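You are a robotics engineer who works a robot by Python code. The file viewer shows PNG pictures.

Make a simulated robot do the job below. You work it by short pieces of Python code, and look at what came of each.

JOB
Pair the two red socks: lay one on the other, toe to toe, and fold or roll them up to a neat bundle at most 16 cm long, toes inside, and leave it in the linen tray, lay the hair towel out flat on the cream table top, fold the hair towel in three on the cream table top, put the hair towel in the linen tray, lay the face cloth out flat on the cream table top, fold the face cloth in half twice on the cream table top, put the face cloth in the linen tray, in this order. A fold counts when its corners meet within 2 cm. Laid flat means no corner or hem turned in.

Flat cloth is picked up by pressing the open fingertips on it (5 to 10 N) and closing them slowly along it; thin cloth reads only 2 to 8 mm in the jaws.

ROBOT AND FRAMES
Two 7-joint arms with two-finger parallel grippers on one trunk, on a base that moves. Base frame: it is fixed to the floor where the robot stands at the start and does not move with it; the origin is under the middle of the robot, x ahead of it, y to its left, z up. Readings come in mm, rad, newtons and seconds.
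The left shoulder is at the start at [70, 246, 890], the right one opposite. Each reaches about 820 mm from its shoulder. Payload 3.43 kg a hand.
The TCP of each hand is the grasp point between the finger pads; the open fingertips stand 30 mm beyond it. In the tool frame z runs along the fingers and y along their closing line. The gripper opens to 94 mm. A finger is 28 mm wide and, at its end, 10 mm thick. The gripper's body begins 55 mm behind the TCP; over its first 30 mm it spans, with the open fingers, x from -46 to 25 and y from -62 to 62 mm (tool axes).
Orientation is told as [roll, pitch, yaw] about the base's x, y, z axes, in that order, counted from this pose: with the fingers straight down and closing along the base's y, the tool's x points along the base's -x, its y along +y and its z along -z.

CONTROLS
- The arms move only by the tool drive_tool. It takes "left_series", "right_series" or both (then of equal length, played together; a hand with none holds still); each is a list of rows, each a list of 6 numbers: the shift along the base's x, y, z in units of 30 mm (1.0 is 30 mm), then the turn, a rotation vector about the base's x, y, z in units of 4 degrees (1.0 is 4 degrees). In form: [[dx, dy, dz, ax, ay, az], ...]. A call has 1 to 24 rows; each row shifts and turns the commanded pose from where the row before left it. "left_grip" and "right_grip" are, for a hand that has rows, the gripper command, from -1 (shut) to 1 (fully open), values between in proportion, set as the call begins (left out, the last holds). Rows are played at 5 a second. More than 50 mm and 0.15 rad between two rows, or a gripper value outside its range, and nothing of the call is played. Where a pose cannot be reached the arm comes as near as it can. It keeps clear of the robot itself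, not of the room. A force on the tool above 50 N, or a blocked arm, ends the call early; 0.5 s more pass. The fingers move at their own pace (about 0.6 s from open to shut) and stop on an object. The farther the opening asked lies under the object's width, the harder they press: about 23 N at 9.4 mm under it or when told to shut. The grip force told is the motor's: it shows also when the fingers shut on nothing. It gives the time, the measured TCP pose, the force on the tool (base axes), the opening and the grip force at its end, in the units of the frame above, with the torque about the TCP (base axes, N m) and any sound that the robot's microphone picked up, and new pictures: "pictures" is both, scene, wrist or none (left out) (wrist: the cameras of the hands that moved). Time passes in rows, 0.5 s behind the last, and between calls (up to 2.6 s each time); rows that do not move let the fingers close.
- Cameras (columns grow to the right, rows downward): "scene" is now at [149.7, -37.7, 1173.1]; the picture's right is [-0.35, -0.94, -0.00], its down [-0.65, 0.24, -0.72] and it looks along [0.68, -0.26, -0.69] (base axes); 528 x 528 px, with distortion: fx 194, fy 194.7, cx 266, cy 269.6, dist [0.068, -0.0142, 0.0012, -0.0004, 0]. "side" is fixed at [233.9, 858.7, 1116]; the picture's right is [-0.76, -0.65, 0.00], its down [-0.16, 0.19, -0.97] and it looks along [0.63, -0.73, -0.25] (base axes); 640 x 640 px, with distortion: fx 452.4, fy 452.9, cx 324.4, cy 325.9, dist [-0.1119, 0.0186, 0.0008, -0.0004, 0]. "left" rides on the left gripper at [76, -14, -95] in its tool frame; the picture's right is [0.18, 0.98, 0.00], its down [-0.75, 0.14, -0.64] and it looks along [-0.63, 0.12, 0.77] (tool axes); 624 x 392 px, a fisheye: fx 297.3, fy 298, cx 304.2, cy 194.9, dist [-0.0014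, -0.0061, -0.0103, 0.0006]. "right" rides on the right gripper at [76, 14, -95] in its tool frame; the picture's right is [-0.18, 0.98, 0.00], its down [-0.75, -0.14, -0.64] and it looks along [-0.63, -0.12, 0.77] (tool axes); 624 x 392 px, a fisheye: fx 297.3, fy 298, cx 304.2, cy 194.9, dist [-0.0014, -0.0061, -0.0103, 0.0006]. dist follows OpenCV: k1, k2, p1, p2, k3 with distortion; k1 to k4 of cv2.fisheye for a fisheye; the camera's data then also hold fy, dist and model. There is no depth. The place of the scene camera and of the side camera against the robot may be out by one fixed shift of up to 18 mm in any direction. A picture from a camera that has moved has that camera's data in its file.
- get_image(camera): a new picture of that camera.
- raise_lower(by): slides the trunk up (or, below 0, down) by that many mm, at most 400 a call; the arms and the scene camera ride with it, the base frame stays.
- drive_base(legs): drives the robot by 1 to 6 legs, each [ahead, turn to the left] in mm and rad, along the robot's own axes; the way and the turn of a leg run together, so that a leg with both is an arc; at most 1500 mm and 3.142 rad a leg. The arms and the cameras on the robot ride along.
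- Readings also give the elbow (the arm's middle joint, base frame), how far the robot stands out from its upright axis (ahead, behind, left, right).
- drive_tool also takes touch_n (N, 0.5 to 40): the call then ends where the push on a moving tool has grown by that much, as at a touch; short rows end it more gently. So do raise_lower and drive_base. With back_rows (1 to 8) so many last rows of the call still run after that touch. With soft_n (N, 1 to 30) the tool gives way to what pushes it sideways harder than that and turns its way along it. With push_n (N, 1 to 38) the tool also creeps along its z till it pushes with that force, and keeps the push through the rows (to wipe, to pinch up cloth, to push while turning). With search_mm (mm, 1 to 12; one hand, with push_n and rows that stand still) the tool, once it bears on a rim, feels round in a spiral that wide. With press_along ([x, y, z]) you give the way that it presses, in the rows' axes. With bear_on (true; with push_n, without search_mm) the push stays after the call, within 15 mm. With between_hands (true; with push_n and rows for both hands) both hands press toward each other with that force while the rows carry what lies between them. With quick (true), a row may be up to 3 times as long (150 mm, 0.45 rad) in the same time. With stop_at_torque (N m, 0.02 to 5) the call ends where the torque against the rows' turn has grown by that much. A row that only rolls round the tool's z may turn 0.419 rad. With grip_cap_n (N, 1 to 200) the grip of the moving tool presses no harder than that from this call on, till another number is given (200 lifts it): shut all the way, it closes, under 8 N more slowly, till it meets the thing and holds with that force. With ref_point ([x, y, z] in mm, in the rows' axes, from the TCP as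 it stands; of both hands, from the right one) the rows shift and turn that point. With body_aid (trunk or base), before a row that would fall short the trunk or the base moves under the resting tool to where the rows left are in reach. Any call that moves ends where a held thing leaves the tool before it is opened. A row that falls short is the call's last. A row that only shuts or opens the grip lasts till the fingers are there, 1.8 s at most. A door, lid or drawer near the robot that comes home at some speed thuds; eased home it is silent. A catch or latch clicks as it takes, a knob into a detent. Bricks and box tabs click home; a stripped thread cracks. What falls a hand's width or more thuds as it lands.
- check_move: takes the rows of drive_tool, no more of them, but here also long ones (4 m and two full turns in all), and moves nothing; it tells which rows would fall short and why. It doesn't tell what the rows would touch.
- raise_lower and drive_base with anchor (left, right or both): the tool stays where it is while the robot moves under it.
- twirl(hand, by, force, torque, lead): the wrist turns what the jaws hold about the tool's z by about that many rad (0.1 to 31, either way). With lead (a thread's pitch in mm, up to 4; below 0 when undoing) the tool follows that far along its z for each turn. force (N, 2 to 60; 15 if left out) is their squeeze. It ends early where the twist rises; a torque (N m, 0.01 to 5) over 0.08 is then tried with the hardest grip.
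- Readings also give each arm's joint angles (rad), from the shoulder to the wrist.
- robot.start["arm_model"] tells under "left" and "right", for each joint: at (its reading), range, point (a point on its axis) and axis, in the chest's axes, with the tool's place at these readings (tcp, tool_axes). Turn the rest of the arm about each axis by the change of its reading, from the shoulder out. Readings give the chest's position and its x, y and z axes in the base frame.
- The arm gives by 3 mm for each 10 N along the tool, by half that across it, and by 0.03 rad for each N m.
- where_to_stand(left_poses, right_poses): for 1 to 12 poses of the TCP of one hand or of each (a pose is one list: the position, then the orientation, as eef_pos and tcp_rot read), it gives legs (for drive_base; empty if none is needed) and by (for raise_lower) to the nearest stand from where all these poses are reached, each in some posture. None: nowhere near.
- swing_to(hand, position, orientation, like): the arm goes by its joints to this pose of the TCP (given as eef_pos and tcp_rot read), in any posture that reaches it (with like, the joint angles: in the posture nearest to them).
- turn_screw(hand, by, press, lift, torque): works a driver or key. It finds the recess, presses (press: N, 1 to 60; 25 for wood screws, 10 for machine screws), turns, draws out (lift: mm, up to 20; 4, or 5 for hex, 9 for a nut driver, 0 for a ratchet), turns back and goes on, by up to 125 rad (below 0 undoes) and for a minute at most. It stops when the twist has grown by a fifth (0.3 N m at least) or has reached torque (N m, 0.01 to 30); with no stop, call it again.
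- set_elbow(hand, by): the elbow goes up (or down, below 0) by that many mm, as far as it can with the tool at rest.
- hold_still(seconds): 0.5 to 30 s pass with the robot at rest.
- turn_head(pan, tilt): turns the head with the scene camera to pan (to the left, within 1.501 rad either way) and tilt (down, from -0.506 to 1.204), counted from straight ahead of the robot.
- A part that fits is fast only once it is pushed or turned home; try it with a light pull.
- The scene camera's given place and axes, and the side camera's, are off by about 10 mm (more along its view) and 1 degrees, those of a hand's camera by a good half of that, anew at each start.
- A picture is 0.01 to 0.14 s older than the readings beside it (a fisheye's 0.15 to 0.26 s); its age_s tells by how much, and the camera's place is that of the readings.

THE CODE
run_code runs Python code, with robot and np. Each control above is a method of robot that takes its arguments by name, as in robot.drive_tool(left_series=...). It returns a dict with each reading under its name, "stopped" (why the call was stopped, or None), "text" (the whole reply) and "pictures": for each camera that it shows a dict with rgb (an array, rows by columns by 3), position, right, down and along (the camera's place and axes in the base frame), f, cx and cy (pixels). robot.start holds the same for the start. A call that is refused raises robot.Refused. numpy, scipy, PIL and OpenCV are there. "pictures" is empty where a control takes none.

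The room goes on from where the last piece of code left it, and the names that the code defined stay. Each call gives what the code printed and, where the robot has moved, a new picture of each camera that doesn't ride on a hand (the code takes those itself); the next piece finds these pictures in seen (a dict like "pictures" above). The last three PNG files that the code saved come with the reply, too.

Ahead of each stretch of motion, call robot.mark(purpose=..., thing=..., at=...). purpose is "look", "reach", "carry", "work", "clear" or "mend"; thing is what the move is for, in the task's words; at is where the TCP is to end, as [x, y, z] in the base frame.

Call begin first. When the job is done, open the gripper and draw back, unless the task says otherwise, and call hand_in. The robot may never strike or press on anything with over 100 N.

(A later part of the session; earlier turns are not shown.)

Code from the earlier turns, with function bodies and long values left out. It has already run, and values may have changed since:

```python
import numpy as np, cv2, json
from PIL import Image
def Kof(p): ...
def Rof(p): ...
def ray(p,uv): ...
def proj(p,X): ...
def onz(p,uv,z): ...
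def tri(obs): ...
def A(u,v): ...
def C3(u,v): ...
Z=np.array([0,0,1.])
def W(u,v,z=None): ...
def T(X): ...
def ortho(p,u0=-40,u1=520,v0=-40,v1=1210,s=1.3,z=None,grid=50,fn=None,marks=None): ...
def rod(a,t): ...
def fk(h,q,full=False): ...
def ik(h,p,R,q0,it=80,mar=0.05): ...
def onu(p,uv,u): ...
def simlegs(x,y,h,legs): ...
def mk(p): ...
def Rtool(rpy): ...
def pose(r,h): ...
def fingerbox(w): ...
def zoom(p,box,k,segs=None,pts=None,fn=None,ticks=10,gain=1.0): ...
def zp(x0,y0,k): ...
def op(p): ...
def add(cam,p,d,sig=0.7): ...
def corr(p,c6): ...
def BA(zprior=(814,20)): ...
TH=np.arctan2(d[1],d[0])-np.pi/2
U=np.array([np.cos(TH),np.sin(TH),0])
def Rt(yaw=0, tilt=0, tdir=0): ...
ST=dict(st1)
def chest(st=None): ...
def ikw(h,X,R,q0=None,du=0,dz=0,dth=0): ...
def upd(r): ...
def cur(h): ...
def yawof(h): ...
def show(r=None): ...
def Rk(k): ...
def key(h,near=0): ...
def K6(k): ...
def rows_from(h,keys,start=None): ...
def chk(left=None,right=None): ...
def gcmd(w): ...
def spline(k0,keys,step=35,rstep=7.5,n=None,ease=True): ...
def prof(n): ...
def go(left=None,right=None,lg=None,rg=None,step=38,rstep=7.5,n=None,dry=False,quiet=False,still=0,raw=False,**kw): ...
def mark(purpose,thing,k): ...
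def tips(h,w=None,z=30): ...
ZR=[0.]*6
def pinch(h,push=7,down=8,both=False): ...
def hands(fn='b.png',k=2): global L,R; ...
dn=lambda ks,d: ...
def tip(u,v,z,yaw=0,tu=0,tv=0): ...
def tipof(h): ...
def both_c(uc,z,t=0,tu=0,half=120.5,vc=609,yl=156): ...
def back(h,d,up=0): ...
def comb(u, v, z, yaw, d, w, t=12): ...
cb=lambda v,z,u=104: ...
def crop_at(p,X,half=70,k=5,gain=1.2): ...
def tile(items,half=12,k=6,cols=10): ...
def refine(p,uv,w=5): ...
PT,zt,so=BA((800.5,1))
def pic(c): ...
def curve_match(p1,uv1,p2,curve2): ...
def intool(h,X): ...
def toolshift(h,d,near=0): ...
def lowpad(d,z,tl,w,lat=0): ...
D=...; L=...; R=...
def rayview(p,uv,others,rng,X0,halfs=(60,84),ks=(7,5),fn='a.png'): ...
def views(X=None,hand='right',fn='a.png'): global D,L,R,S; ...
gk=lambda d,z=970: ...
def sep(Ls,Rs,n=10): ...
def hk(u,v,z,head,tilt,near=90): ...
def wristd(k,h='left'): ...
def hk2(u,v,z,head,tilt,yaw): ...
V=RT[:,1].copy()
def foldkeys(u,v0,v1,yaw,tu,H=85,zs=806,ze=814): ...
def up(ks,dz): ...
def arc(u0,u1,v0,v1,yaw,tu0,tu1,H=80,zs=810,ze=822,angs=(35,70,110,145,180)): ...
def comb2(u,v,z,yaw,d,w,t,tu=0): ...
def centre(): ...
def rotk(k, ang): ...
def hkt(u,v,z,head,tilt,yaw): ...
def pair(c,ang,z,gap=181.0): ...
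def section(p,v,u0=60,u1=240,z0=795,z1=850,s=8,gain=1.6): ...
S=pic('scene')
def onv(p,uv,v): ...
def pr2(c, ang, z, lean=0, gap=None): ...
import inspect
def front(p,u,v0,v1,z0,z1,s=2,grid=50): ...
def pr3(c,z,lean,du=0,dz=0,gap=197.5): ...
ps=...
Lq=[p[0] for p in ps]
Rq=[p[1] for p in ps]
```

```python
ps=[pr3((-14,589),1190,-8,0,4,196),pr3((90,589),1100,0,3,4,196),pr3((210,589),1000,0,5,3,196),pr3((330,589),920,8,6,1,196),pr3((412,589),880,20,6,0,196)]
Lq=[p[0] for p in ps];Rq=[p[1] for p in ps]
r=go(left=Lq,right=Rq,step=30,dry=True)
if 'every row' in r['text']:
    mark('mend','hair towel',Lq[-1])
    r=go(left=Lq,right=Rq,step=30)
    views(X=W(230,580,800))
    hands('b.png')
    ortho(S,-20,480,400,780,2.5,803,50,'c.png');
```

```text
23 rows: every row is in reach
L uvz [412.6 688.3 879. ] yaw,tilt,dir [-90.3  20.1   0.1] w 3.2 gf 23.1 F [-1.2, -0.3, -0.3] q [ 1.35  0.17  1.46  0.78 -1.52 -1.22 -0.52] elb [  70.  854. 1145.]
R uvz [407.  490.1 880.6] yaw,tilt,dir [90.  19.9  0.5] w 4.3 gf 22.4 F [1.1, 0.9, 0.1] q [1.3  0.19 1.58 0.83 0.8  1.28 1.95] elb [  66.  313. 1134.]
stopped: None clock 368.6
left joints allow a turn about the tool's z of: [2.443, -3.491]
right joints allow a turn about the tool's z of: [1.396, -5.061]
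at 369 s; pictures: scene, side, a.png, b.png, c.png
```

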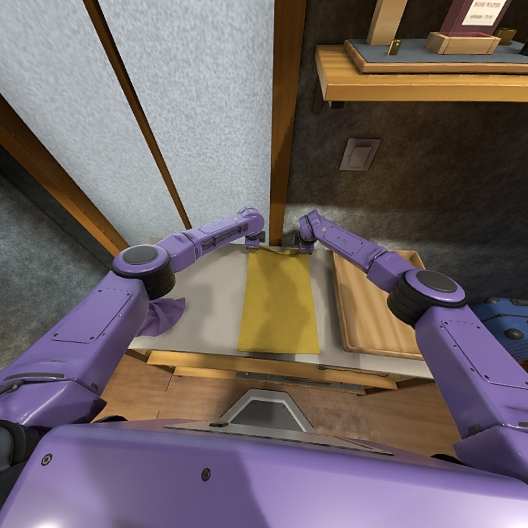

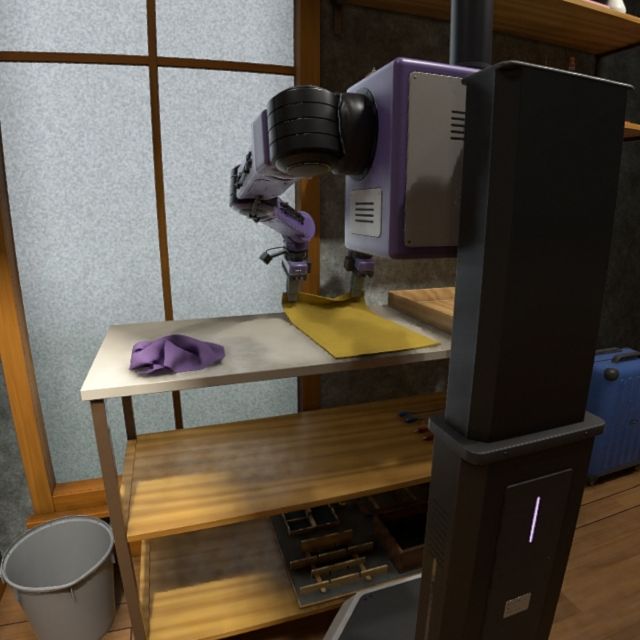

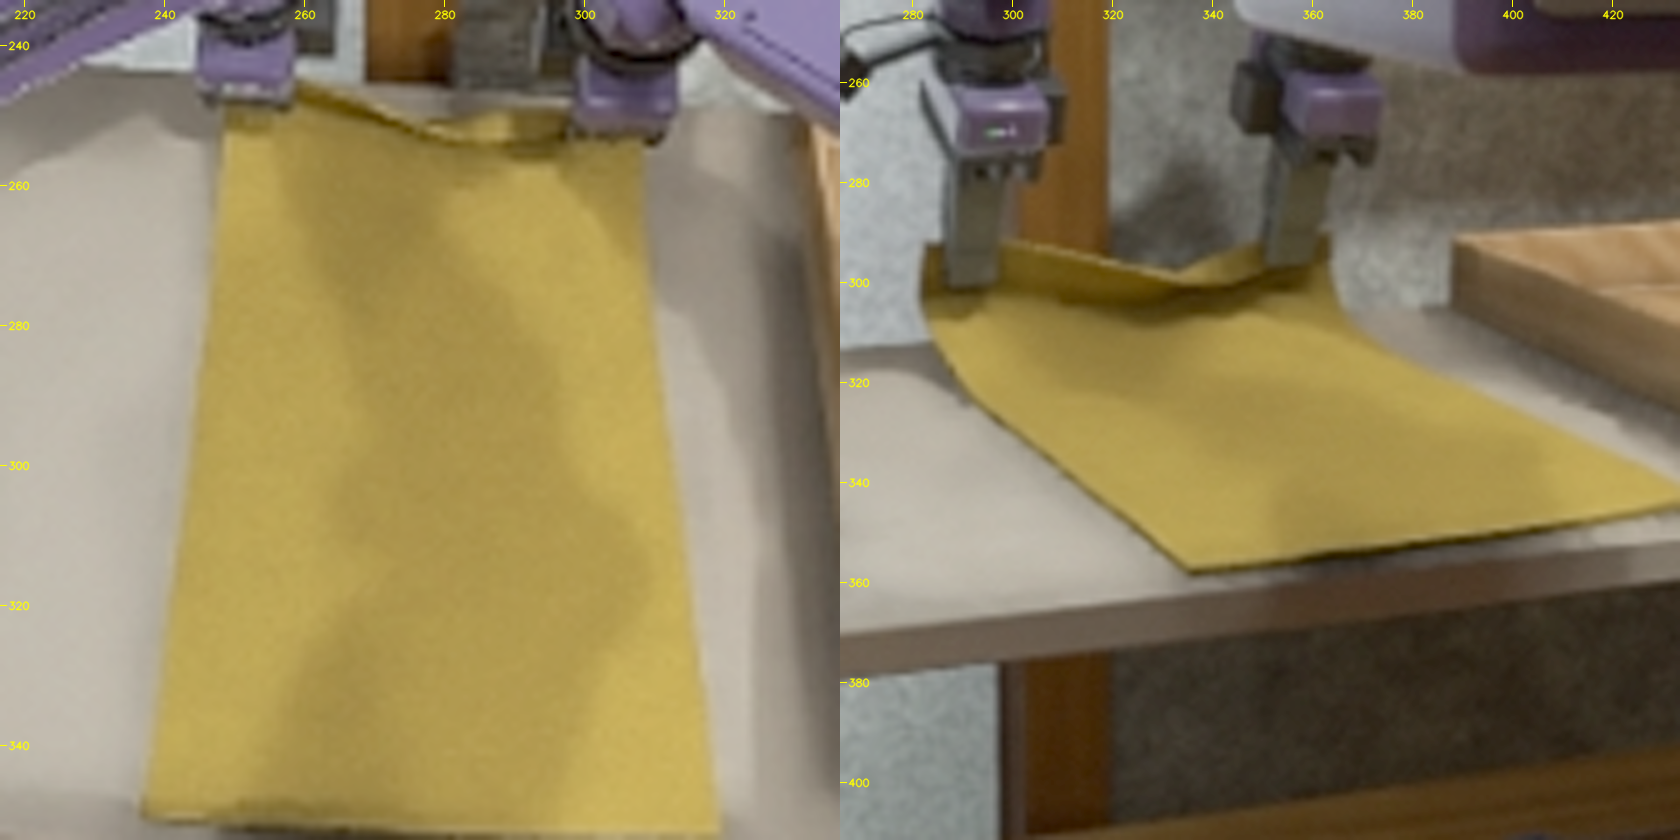

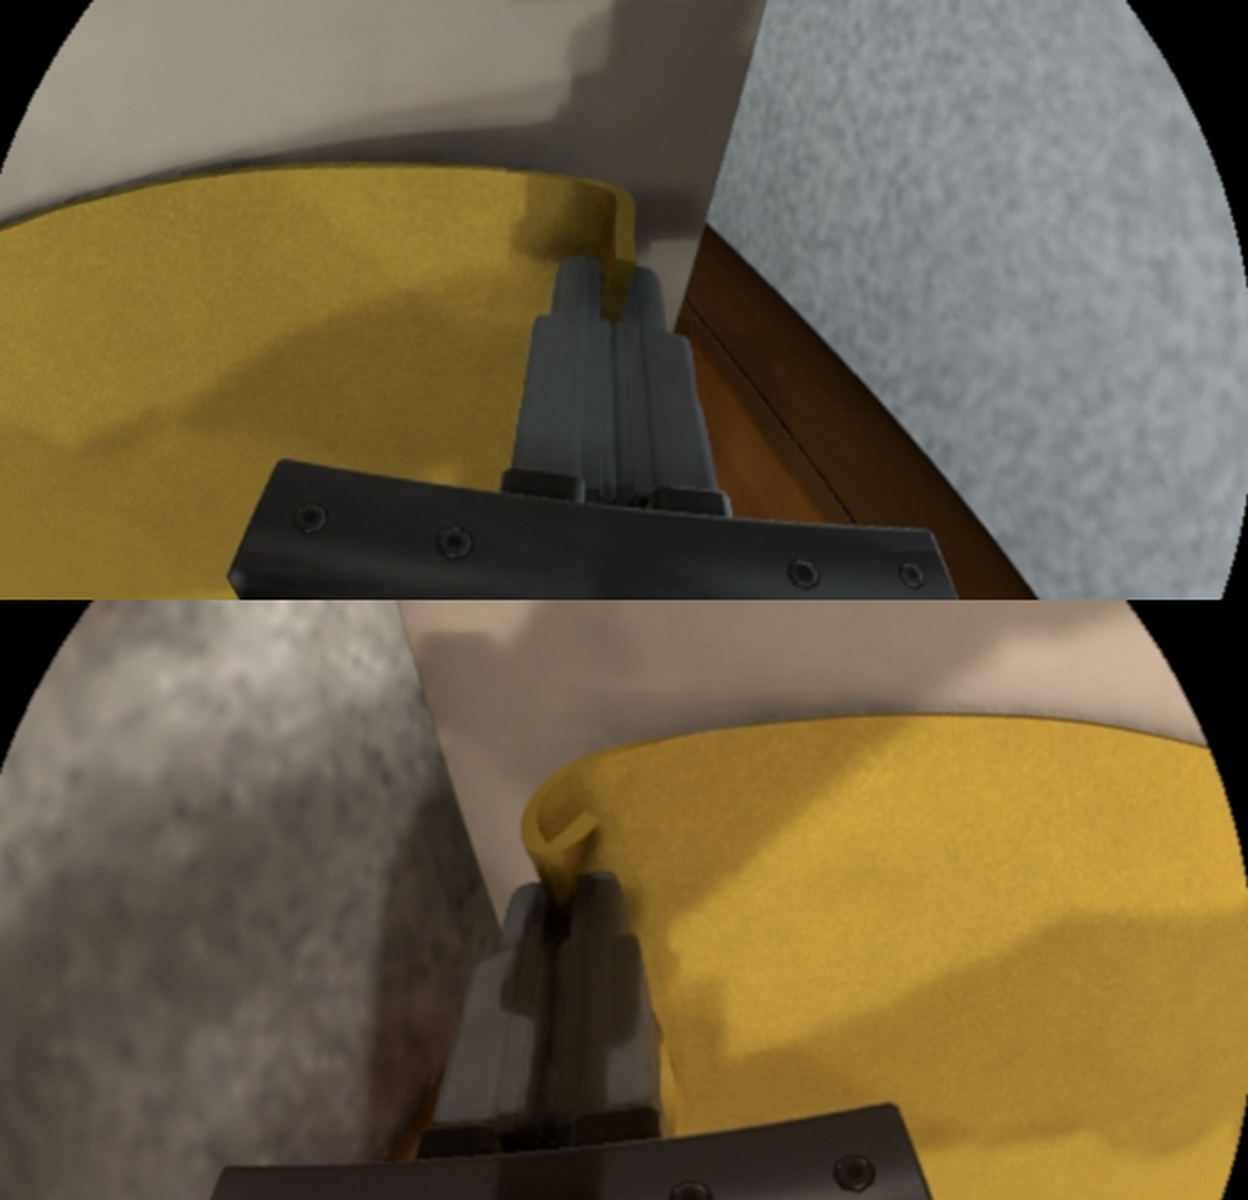

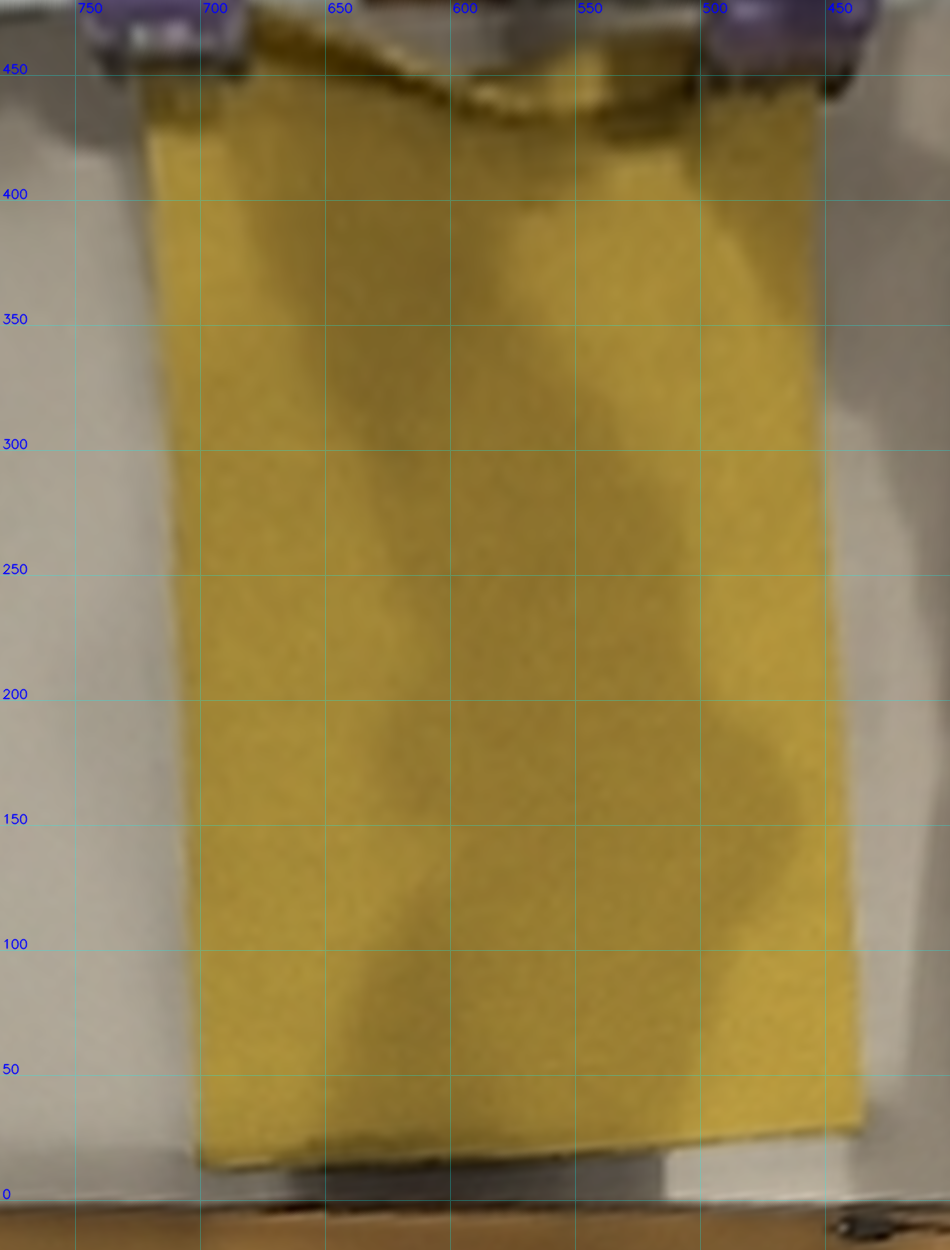

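```python
a=ortho(S,-20,200,400,780,3,803,50);b=ortho(D,-20,200,400,780,3,803,50)
print(type(a))
def asarr(x): return np.array(x)
Image.fromarray(np.vstack([asarr(a),asarr(b)])).save('a.png')
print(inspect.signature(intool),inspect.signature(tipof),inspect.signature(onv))
Image.fromarray(np.hstack([L['rgb'][60:200,250:370],R['rgb'][60:200,230:350]])).resize((240*7,140*7),Image.LANCZOS).save('b.png')
def toolpt(p,h,uv,x):
    # point on plane tool-x = x
    P,Rm=cur(h);d=np.array(ray(p,uv)).reshape(3);o=np.array(p['position'])
    ot=Rm.T@(o-P);dt=Rm.T@d;k=(x-ot[0])/dt[0];return ot+k*dt
for uv in [(307,160),(311,131),(297,130)]:
    print(uv,[toolpt(L,'left',uv,x).round(1) for x in (14,32)])
```

```text
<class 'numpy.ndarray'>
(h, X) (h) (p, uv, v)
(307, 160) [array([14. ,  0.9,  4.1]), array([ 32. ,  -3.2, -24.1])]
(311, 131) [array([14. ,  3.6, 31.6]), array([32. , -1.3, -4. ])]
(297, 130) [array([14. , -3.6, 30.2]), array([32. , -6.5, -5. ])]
at 369 s; pictures: a.png, b.png
```

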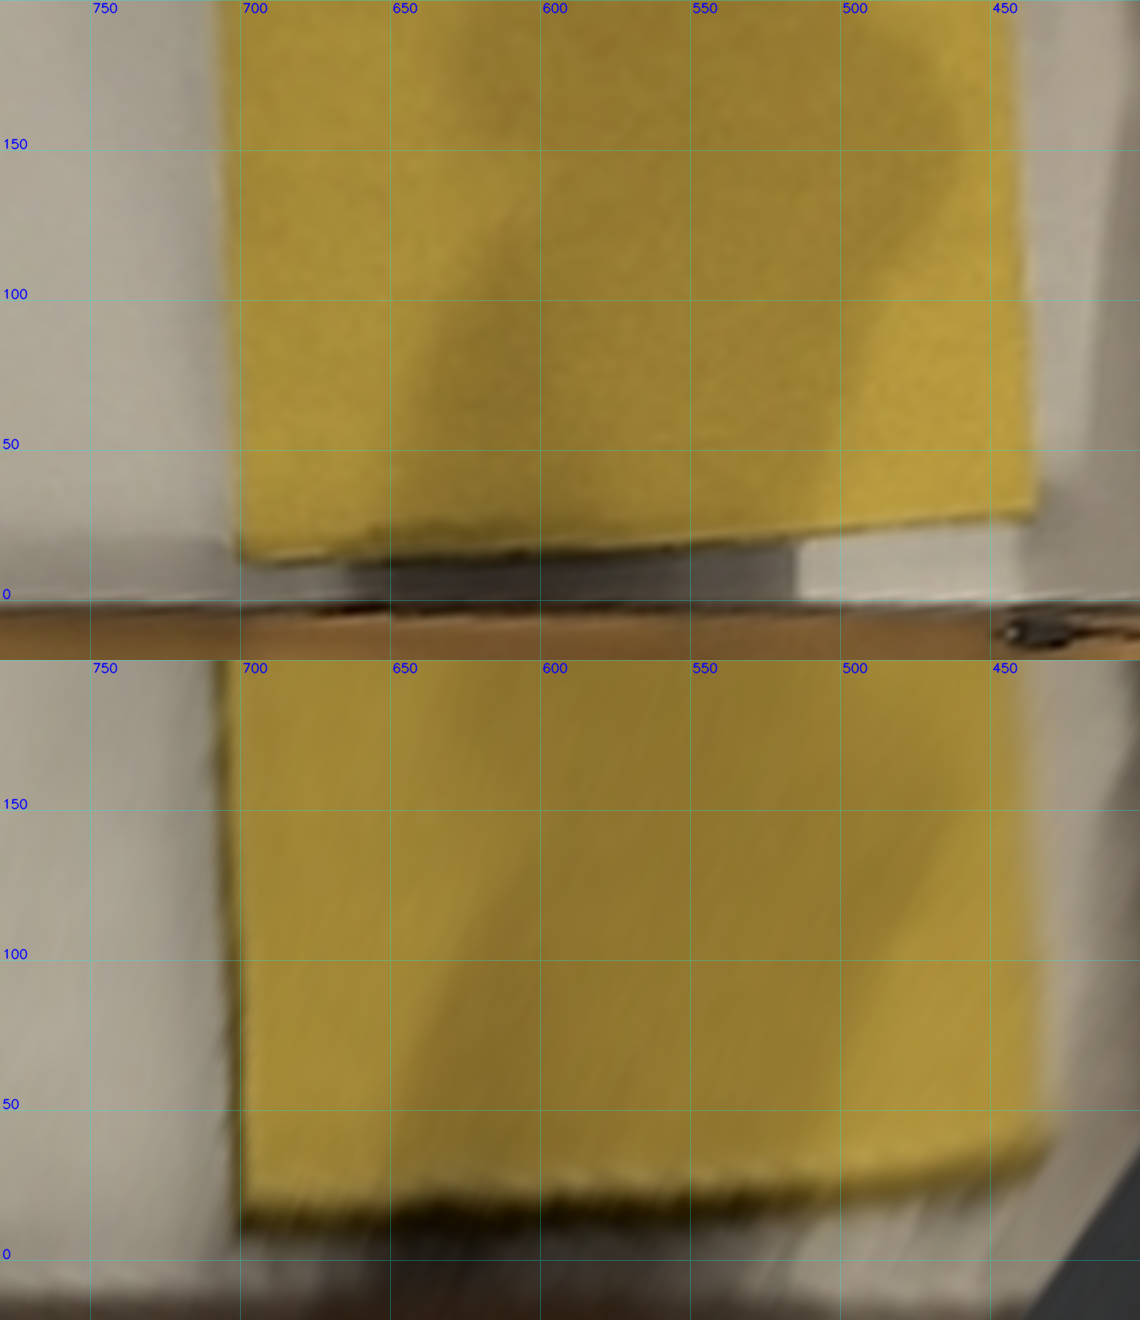

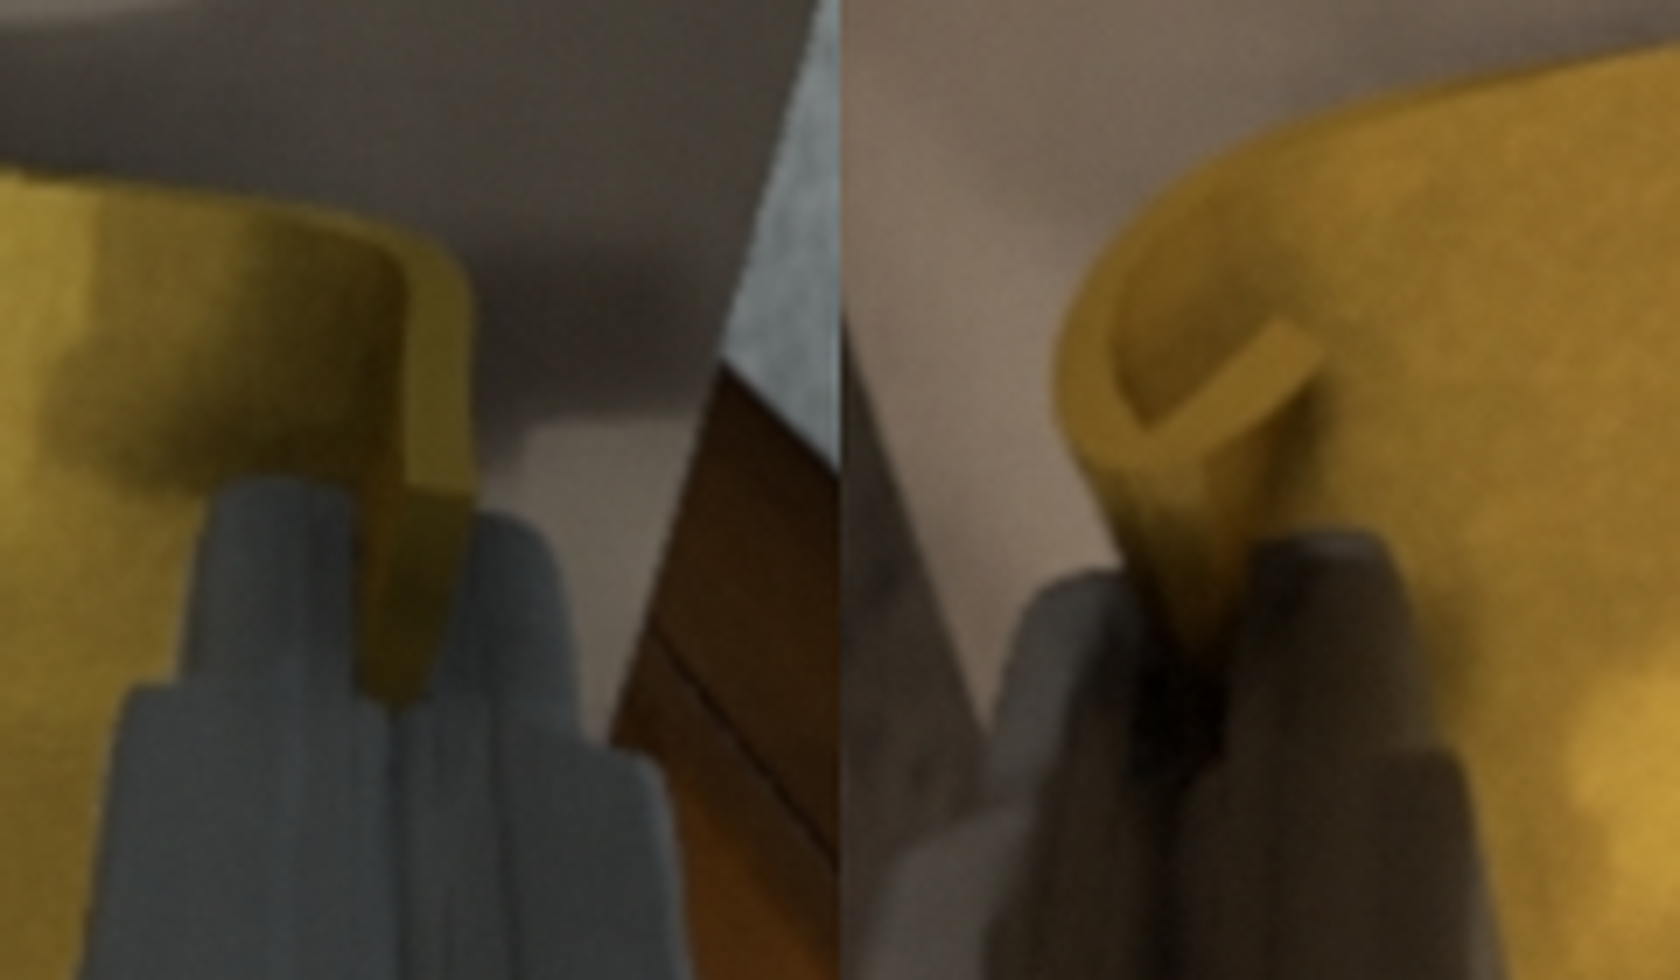

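```python
TO=np.array([27.,435.]);TA=3.0
def st2uv(s,t):
    a_=np.radians(TA);return TO+s*np.array([np.cos(a_),np.sin(a_)])+t*np.array([-np.sin(a_),np.cos(a_)])
def uv2st(p):
    a_=np.radians(TA);d=np.array(p[:2])-TO;return np.array([d@[np.cos(a_),np.sin(a_)],d@[-np.sin(a_),np.cos(a_)]])
def tk(h,s,t,z,lean,dy=0):
    u,v=st2uv(s,t);a_=np.radians(TA)
    return tip(u,v,z,TA+dy+(-90 if h=='left' else 90),lean*np.cos(a_),lean*np.sin(a_))
def tipst(h):
    P,Rm=cur(h);X=T(P+30*Rm[:,2]);return np.r_[uv2st(X),X[2]].round(1)
print(tipst('left'),tipst('right'))
Lq=[tk('left',s,232.5,z,l) for s,z,l in [(372,877,22),(315,890,24),(254,881,26),(213,857,28),(196,838,30)]]
Rq=[tk('right',s,34.5,z,l) for s,z,l in [(363,873,20),(315,885,18),(260,877,15),(223,855,12),(207,837,10)]]
r=go(left=Lq,right=Rq,step=20,dry=True)
if 'every row' in r['text']:
    mark('work','hair towel',Lq[-1])
    r=go(left=Lq,right=Rq,step=20)
    views(X=W(230,580,800))
    hands('b.png')
    ortho(S,-20,480,400,780,2.5,803,50,'c.png');
    print(tipst('left'),tipst('right'))
```

```text
Traceback (most recent call last):
  File "code146", line 11, in <module>
    print(tipst('left'),tipst('right'))
          ~~~~~^^^^^^^^
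  File "code146", line 10, in tipst
    P,Rm=cur(h);X=T(P+30*Rm[:,2]);return np.r_[uv2st(X),X[2]].round(1)
                  ~^^^^^^^^^^^^^^
  File "code4", line 7, in T
    X=np.array(X,float); d=X-TO; return np.stack([d@U,d@V,X[...,2]],-1)
                           ~^~~
ValueError: operands could not be broadcast together with shapes (3,) (2,)
at 369 s; pictures: none, as the robot has not moved
```

```python
import linecache
import re
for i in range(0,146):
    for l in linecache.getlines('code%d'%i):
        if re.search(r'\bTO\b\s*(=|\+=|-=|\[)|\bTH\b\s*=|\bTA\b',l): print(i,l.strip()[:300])
print(ST['left_eef_pos'],ST['right_eef_pos'],np.degrees(TH))
for h,uv_ in (('left',(412.6,688.3)),('right',(407.0,490.1))):
    print(np.array(ST[h+'_eef_pos'])-uv_[0]*U-uv_[1]*V)
```

```text
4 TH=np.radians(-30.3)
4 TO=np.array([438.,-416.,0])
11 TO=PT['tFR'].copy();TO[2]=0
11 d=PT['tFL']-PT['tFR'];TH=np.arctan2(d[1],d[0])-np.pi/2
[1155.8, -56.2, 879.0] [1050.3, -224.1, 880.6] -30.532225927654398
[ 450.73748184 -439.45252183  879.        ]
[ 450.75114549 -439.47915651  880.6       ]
at 369 s; pictures: none, as the robot has not moved
```

```python
print(PT['tFR'])
TO=PT['tFR'].copy();TO[2]=0
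assert np.abs(TO[:2]-[450.74,-439.46]).max()<0.3
CLO=np.array([27.,435.]);CLA=3.0
def st2uv(s,t):
    a_=np.radians(CLA);return CLO+s*np.array([np.cos(a_),np.sin(a_)])+t*np.array([-np.sin(a_),np.cos(a_)])
def uv2st(p):
    a_=np.radians(CLA);d=np.array(p[:2])-CLO;return np.array([d@[np.cos(a_),np.sin(a_)],d@[-np.sin(a_),np.cos(a_)]])
def tk(h,s,t,z,lean,dy=0):
    u,v=st2uv(s,t);a_=np.radians(CLA)
    return tip(u,v,z,CLA+dy+(-90 if h=='left' else 90),lean*np.cos(a_),lean*np.sin(a_))
print(tipst('left'),tipst('right'))
Lq=[tk('left',s,232.5,z,l) for s,z,l in [(372,877,22),(315,890,24),(254,881,26),(213,857,28),(196,838,30)]]
Rq=[tk('right',s,34.5,z,l) for s,z,l in [(363,873,20),(315,885,18),(260,877,15),(223,855,12),(207,837,10)]]
r=go(left=Lq,right=Rq,step=20,dry=True)
if 'every row' in r['text']:
    mark('work','hair towel',Lq[-1])
    r=go(left=Lq,right=Rq,step=20)
    views(X=W(230,580,800))
    hands('b.png')
    ortho(S,-20,480,400,780,2.5,803,50,'c.png');
    print(tipst('left'),tipst('right'))
```

```text
[ 451.47632782 -437.28854146  799.94560831]
Traceback (most recent call last):
  File "code149", line 3, in <module>
    assert np.abs(TO[:2]-[450.74,-439.46]).max()<0.3
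           ^^^^^^^^^^^^^^^^^^^^^^^^^^^^^^^^^^^^^^^^^
AssertionError
at 369 s; pictures: none, as the robot has not moved
```

```python
TO=np.array([450.744,-439.466,0.])
print(key('left'),key('right'))
CLO=np.array([27.,435.]);CLA=3.0
def st2uv(s,t):
    a_=np.radians(CLA);return CLO+s*np.array([np.cos(a_),np.sin(a_)])+t*np.array([-np.sin(a_),np.cos(a_)])
def uv2st(p):
    a_=np.radians(CLA);d=np.array(p[:2])-CLO;return np.array([d@[np.cos(a_),np.sin(a_)],d@[-np.sin(a_),np.cos(a_)]])
def tk(h,s,t,z,lean,dy=0):
    u,v=st2uv(s,t);a_=np.radians(CLA)
    return tip(u,v,z,CLA+dy+(-90 if h=='left' else 90),lean*np.cos(a_),lean*np.sin(a_))
print(tipst('left'),tipst('right'))
Lq=[tk('left',s,232.5,z,l) for s,z,l in [(372,877,22),(315,890,24),(254,881,26),(213,857,28),(196,838,30)]]
Rq=[tk('right',s,34.5,z,l) for s,z,l in [(363,873,20),(315,885,18),(260,877,15),(223,855,12),(207,837,10)]]
r=go(left=Lq,right=Rq,step=20,dry=True)
if 'every row' in r['text'] and abs(tipst('left')[0]-408)<4:
    mark('work','hair towel',Lq[-1])
    r=go(left=Lq,right=Rq,step=20)
    views(X=W(230,580,800))
    hands('b.png')
    ortho(S,-20,480,400,780,2.5,803,50,'c.png');
    print(tipst('left'),tipst('right'))
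```

```text
[ 4.12587538e+02  6.88308298e+02  8.79000000e+02 -9.02675381e+01
  2.00538232e+01  2.33258764e-02] [4.07012839e+02 4.90092298e+02 8.80600000e+02 8.99751197e+01
 1.98816492e+01 1.66752419e-01]
[408.6 232.3 850.8] [392.6  34.7 852.4]
15 rows: every row is in reach
L uvz [196.2 676.  862.9] yaw,tilt,dir [-86.9  29.9   2.8] w 3.2 gf 23.0 F [0.0, -0.2, -1.3] q [ 1.35  0.61  1.24  1.95 -2.06 -1.46  0.53] elb [  34.  978. 1150.]
R uvz [227.1 480.7 867.6] yaw,tilt,dir [93. 10.  1.] w 4.3 gf 23.0 F [-0.7, -0.8, -0.2] q [1.28 0.61 1.47 1.69 0.69 1.5  2.26] elb [  27.  200. 1139.]
stopped: None clock 372.1
left joints allow a turn about the tool's z of: [4.189, -3.316]
right joints allow a turn about the tool's z of: [1.571, -5.585]
[196.6 231.7 836.9] [207.4  34.9 838.1]
at 372 s; pictures: scene, side, a.png, b.png, c.png
```

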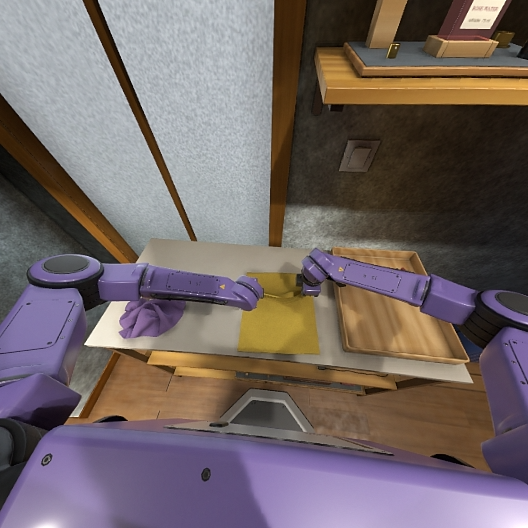

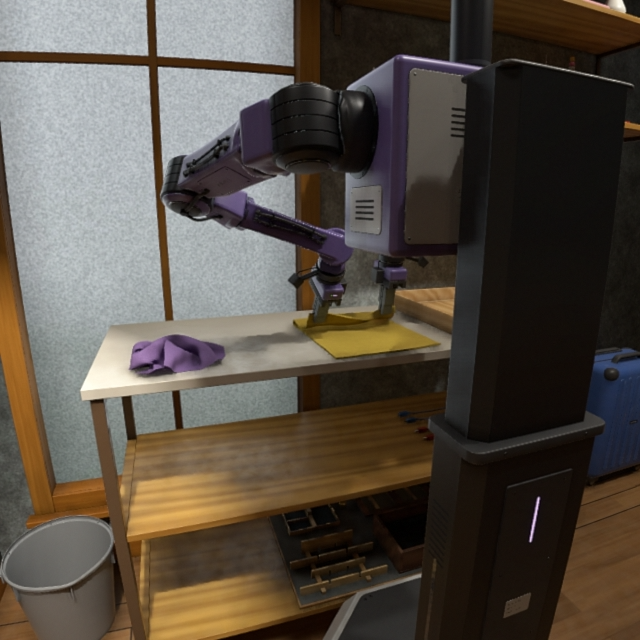

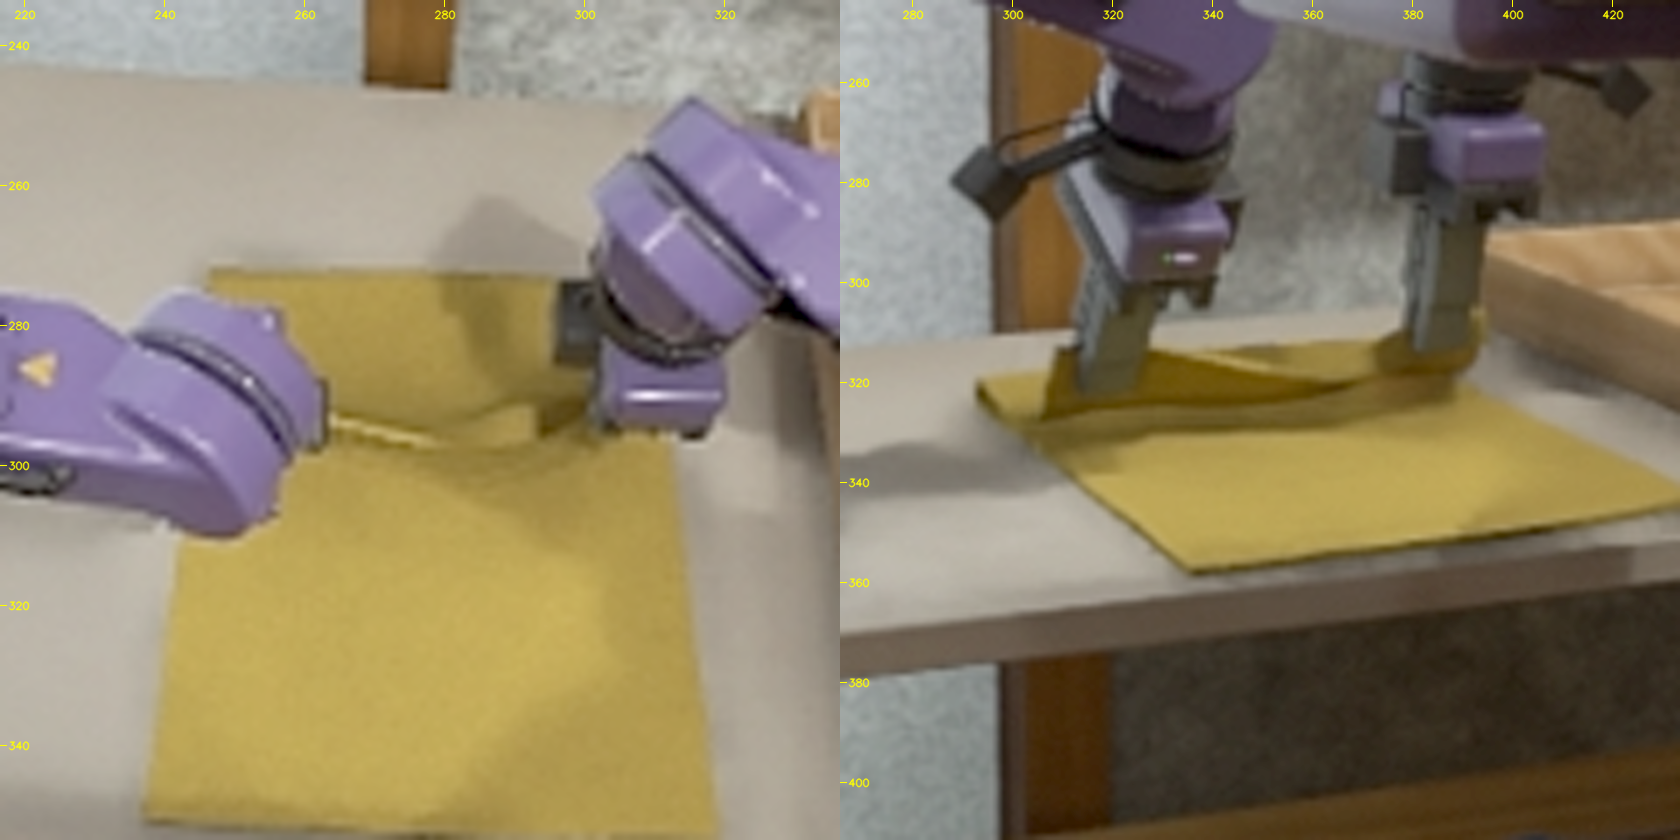

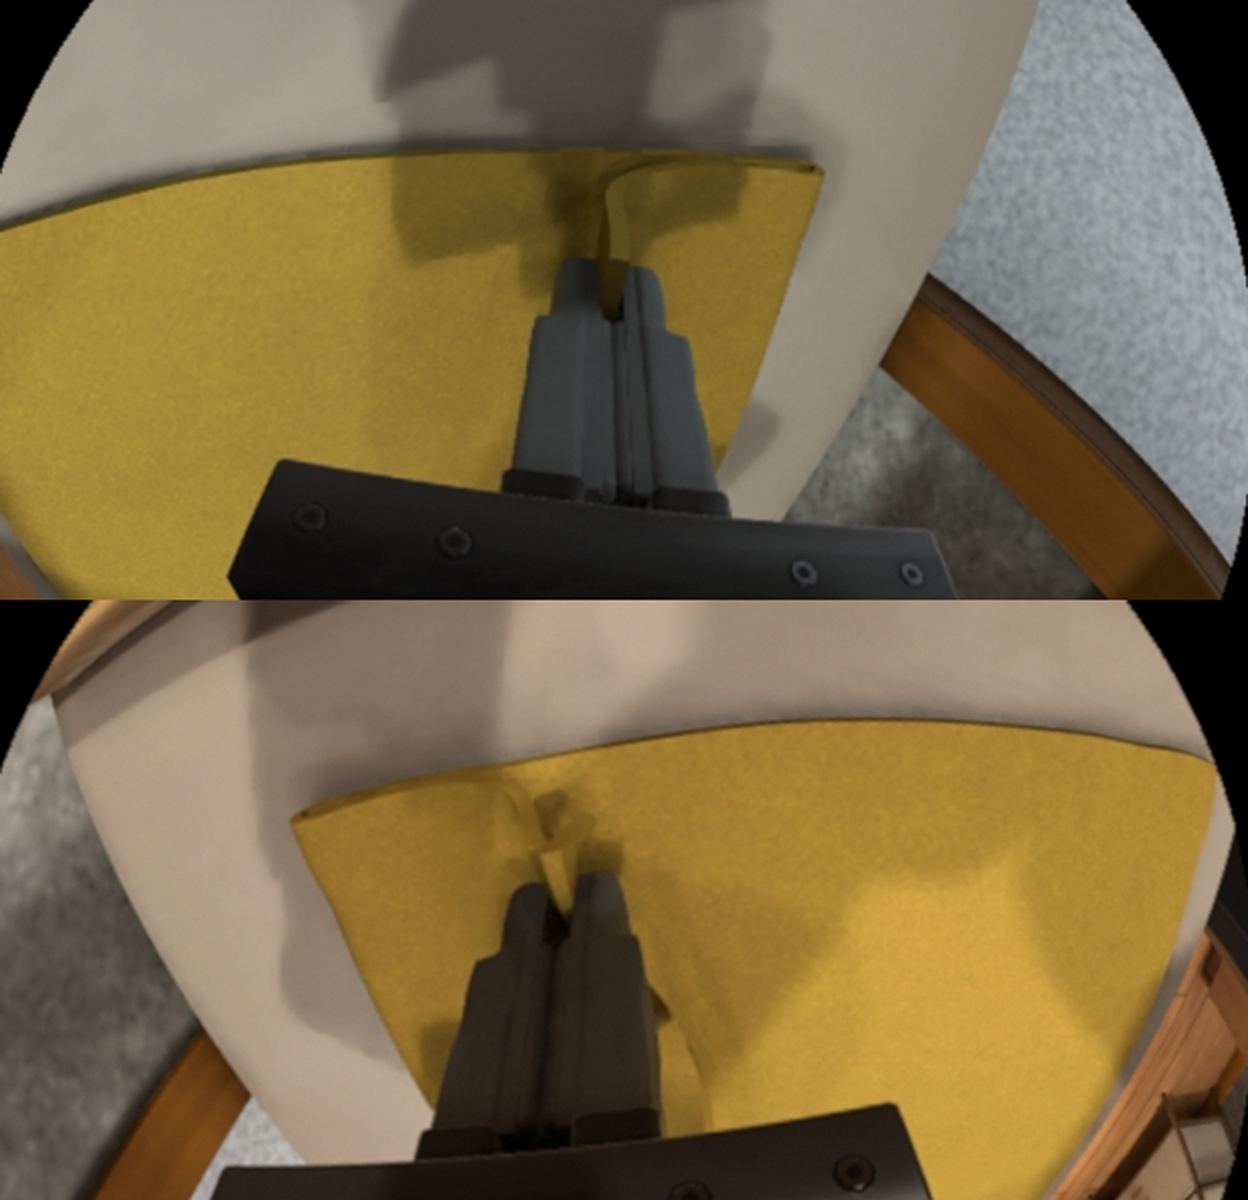

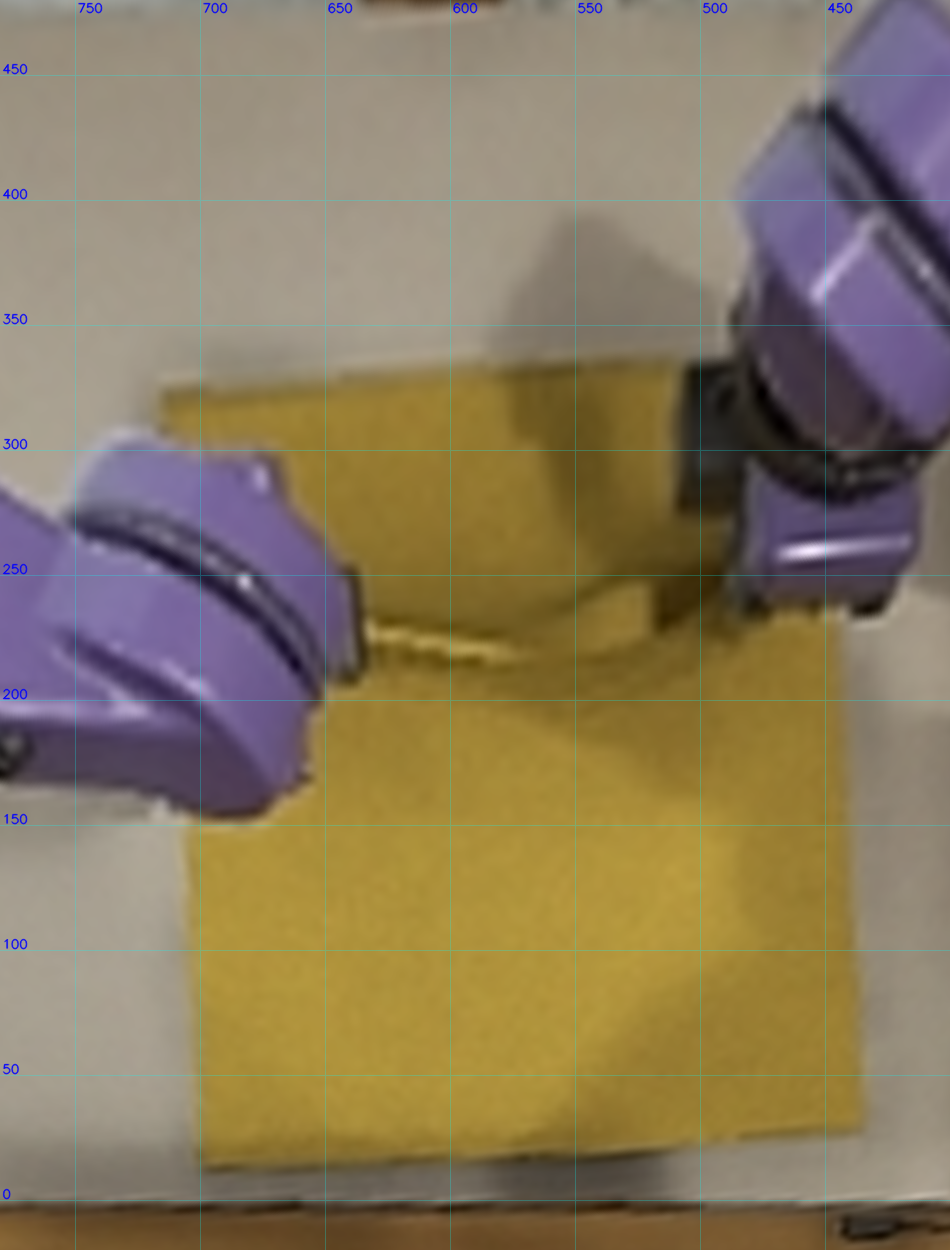

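```python
def sect(p,t,s0=140,s1=330,z0=790,z1=870,k=8,gain=1.5):
    ss=np.arange(s0,s1,1/k);zs_=np.arange(z1,z0,-1/k);SS,ZZ=np.meshgrid(ss,zs_)
    a_=np.radians(CLA);uu_=CLO[0]+SS*np.cos(a_)-t*np.sin(a_);vv2=CLO[1]+SS*np.sin(a_)+t*np.cos(a_)
    X_=TO+uu_.reshape(-1,1)*U+vv2.reshape(-1,1)*V+ZZ.reshape(-1,1)*Z
    px=proj(p,X_).astype(np.float32).reshape(SS.shape+(2,))
    im=np.clip(cv2.remap(p['rgb'],px[...,0],px[...,1],cv2.INTER_CUBIC)*float(gain),0,255).astype(np.uint8)
    for s_ in range(int(np.ceil(s0/10)*10),int(s1),10):
        x=int((s_-s0)*k);cv2.line(im,(x,im.shape[0]-10),(x,im.shape[0]),(0,255,255),1);cv2.putText(im,str(s_),(x-13,im.shape[0]-14),0,0.42,(0,255,255),1)
    for z_ in range(int(np.ceil(z0/10)*10),int(z1),10):
        y=int((z1-z_)*k);cv2.line(im,(0,y),(10,y),(0,255,255),1);cv2.putText(im,str(z_),(12,y+4),0,0.42,(0,255,255),1)
    return im
def onst(p,uv,z):
    return uv2st(T(onz(p,uv,z))).round(1)
print('L edge bottom',[onst(L,uv,800) for uv in [(100,88),(200,76),(300,73),(380,75)]])
print('R edge bottom',[onst(R,uv,800) for uv in [(250,82),(350,64),(450,58),(550,68),(606,80)]])
print('L crease',onst(L,(412,85),806),onst(L,(385,170),806),'R crease',onst(R,(146,112),806),onst(R,(180,180),806))
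Image.fromarray(np.vstack([sect(L,265),sect(R,0)])).save('a.png')
```

```text
Traceback (most recent call last):
  File "code151", line 14, in <module>
    print('L edge bottom',[onst(L,uv,800) for uv in [(100,88),(200,76),(300,73),(380,75)]])
                           ~~~~^^^^^^^^^^
  File "code151", line 13, in onst
    return uv2st(T(onz(p,uv,z))).round(1)
           ~~~~~^^^^^^^^^^^^^^^^
  File "code150", line 7, in uv2st
    a_=np.radians(CLA);d=np.array(p[:2])-CLO;return np.array([d@[np.cos(a_),np.sin(a_)],d@[-np.sin(a_),np.cos(a_)]])
                         ~~~~~~~~~~~~~~~^~~~
ValueError: operands could not be broadcast together with shapes (1,3) (2,)
at 372 s; pictures: none, as the robot has not moved
```

```python
def onst(p,uv,z):
    return uv2st(T(np.array(onz(p,uv,z)).reshape(3))).round(1)
print('L edge bottom',[onst(L,uv,800) for uv in [(100,88),(200,76),(300,73),(380,75)]])
print('R edge bottom',[onst(R,uv,800) for uv in [(250,82),(350,64),(450,58),(550,68),(606,80)]])
print('L crease',onst(L,(412,85),806),onst(L,(385,170),806),'R crease',onst(R,(146,112),806),onst(R,(180,180),806))
Image.fromarray(np.vstack([sect(L,265),sect(R,0)])).save('a.png')
```

```text
L edge bottom [array([102.7, 263. ]), array([153.8, 262.2]), array([212.9, 261.8]), array([279.9, 263. ])]
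R edge bottom [array([231.1,   2.2]), array([ 1.741e+02, -1.000e-01]), array([120.8,  -1. ]), array([55.3,  0.7]), array([-0.3,  1.1])]
L crease [312.9 259.4] [321.  173.8] R crease [308.9   4.3] [307.3  63. ]
at 372 s; pictures: a.png
```

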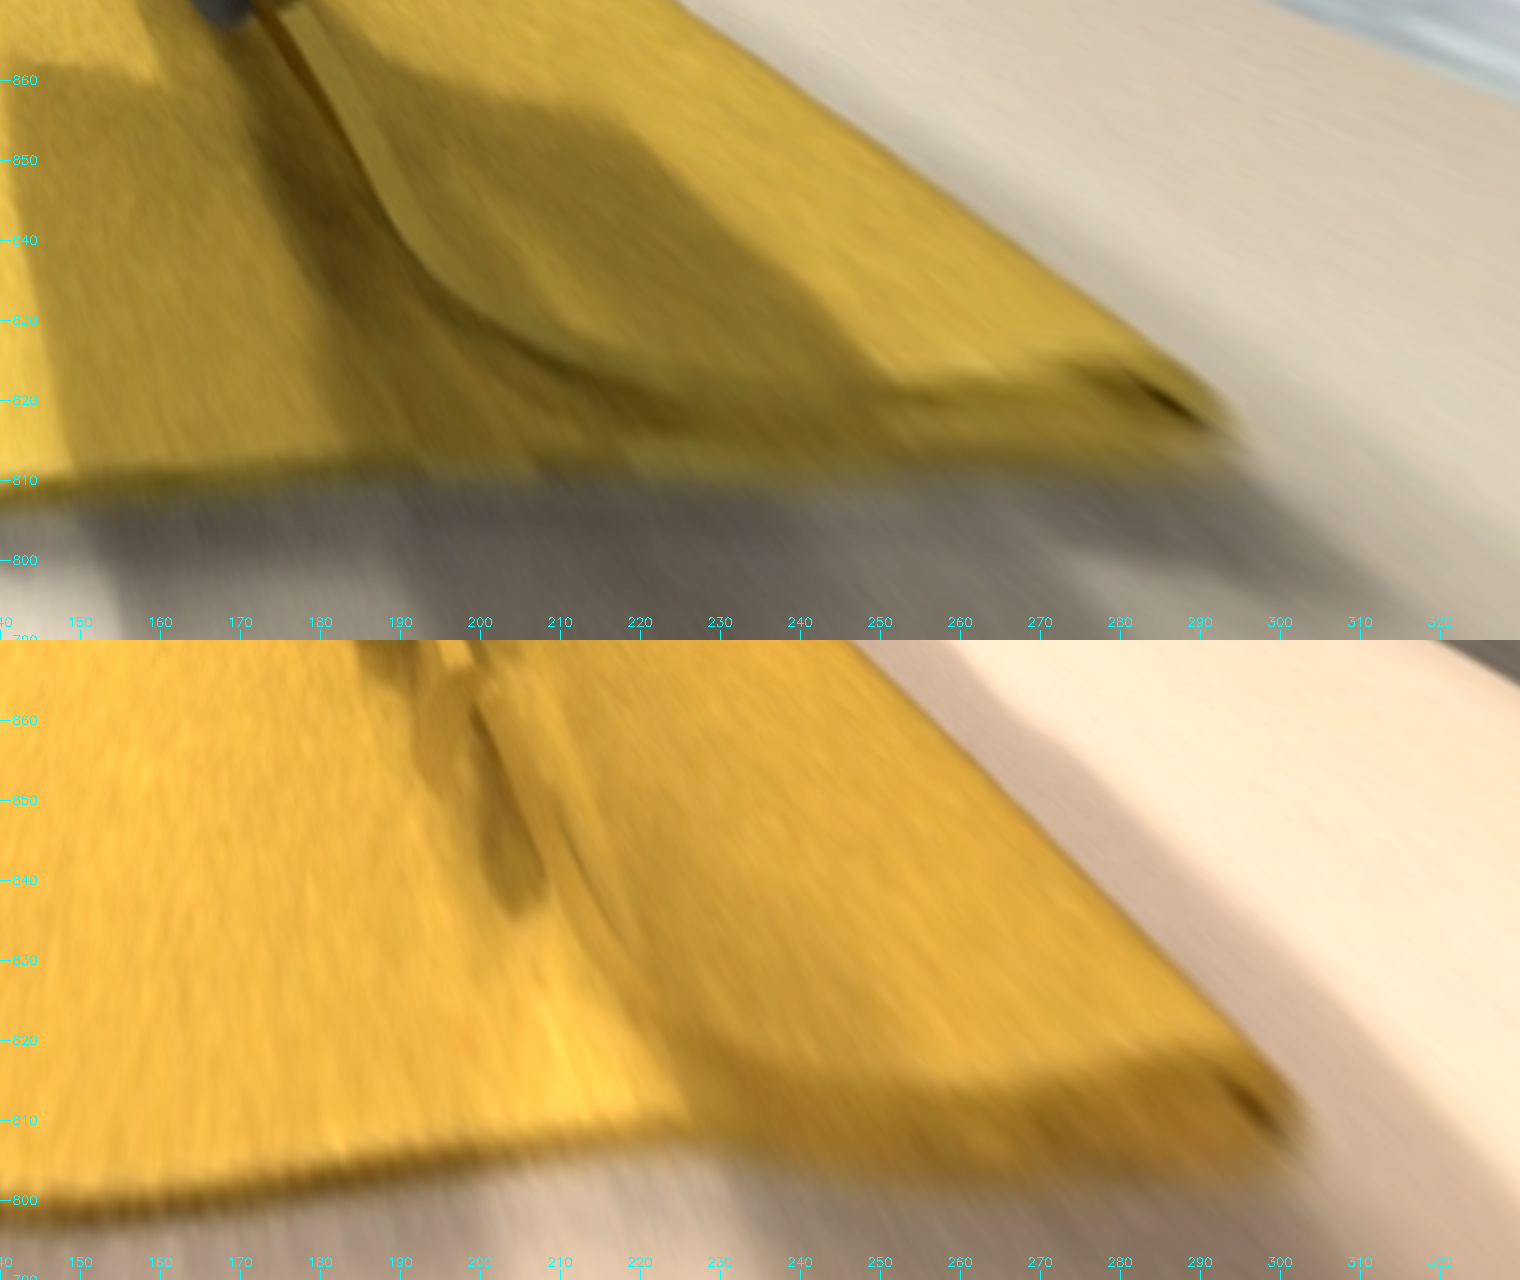

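```python
Lq=[tk('left',186,232.5,823,34)];Rq=[tk('right',198,34.5,825,6)]
mark('work','hair towel',Lq[-1])
r=go(left=Lq,right=Rq,n=3,quiet=True)
Lq=[tk('left',185,232.5,823,34),tk('left',176,232.5,826,32),tk('left',152,232.5,838,24)];Rq=[tk('right',198,34.5,825,6),tk('right',197,34.5,829,5),tk('right',190,34.5,850,4)]
mark('clear','hair towel',Lq[-1])
r=upd(robot.drive_tool(left_series=[ZR],right_series=[ZR],left_grip=gcmd(24),right_grip=gcmd(52)))
r=go(left=Lq,right=Rq,n=5)
views(X=W(200,580,800))
hands('b.png')
ortho(S,-20,400,400,780,2.5,808,50,'c.png');
```

```text
L uvz [156.1 675.4 864.9] yaw,tilt,dir [-87.1  24.4   2.3] w 24.3 gf 0.0 F [-0.3, -0.6, -0.1] q [ 1.36  0.64  1.24  2.05 -1.95 -1.52  0.56] elb [  28.  983. 1153.]
R uvz [213.  479.5 879.4] yaw,tilt,dir [92.8  3.8  1.1] w 52.6 gf 0.0 F [0.3, -0.4, 0.3] q [1.31 0.61 1.48 1.69 0.8  1.59 2.18] elb [  30.  203. 1145.]
stopped: None clock 375.6
left joints allow a turn about the tool's z of: [4.189, -2.618]
right joints allow a turn about the tool's z of: [1.745, -5.411]
at 376 s; pictures: scene, side, a.png, b.png, c.png
```

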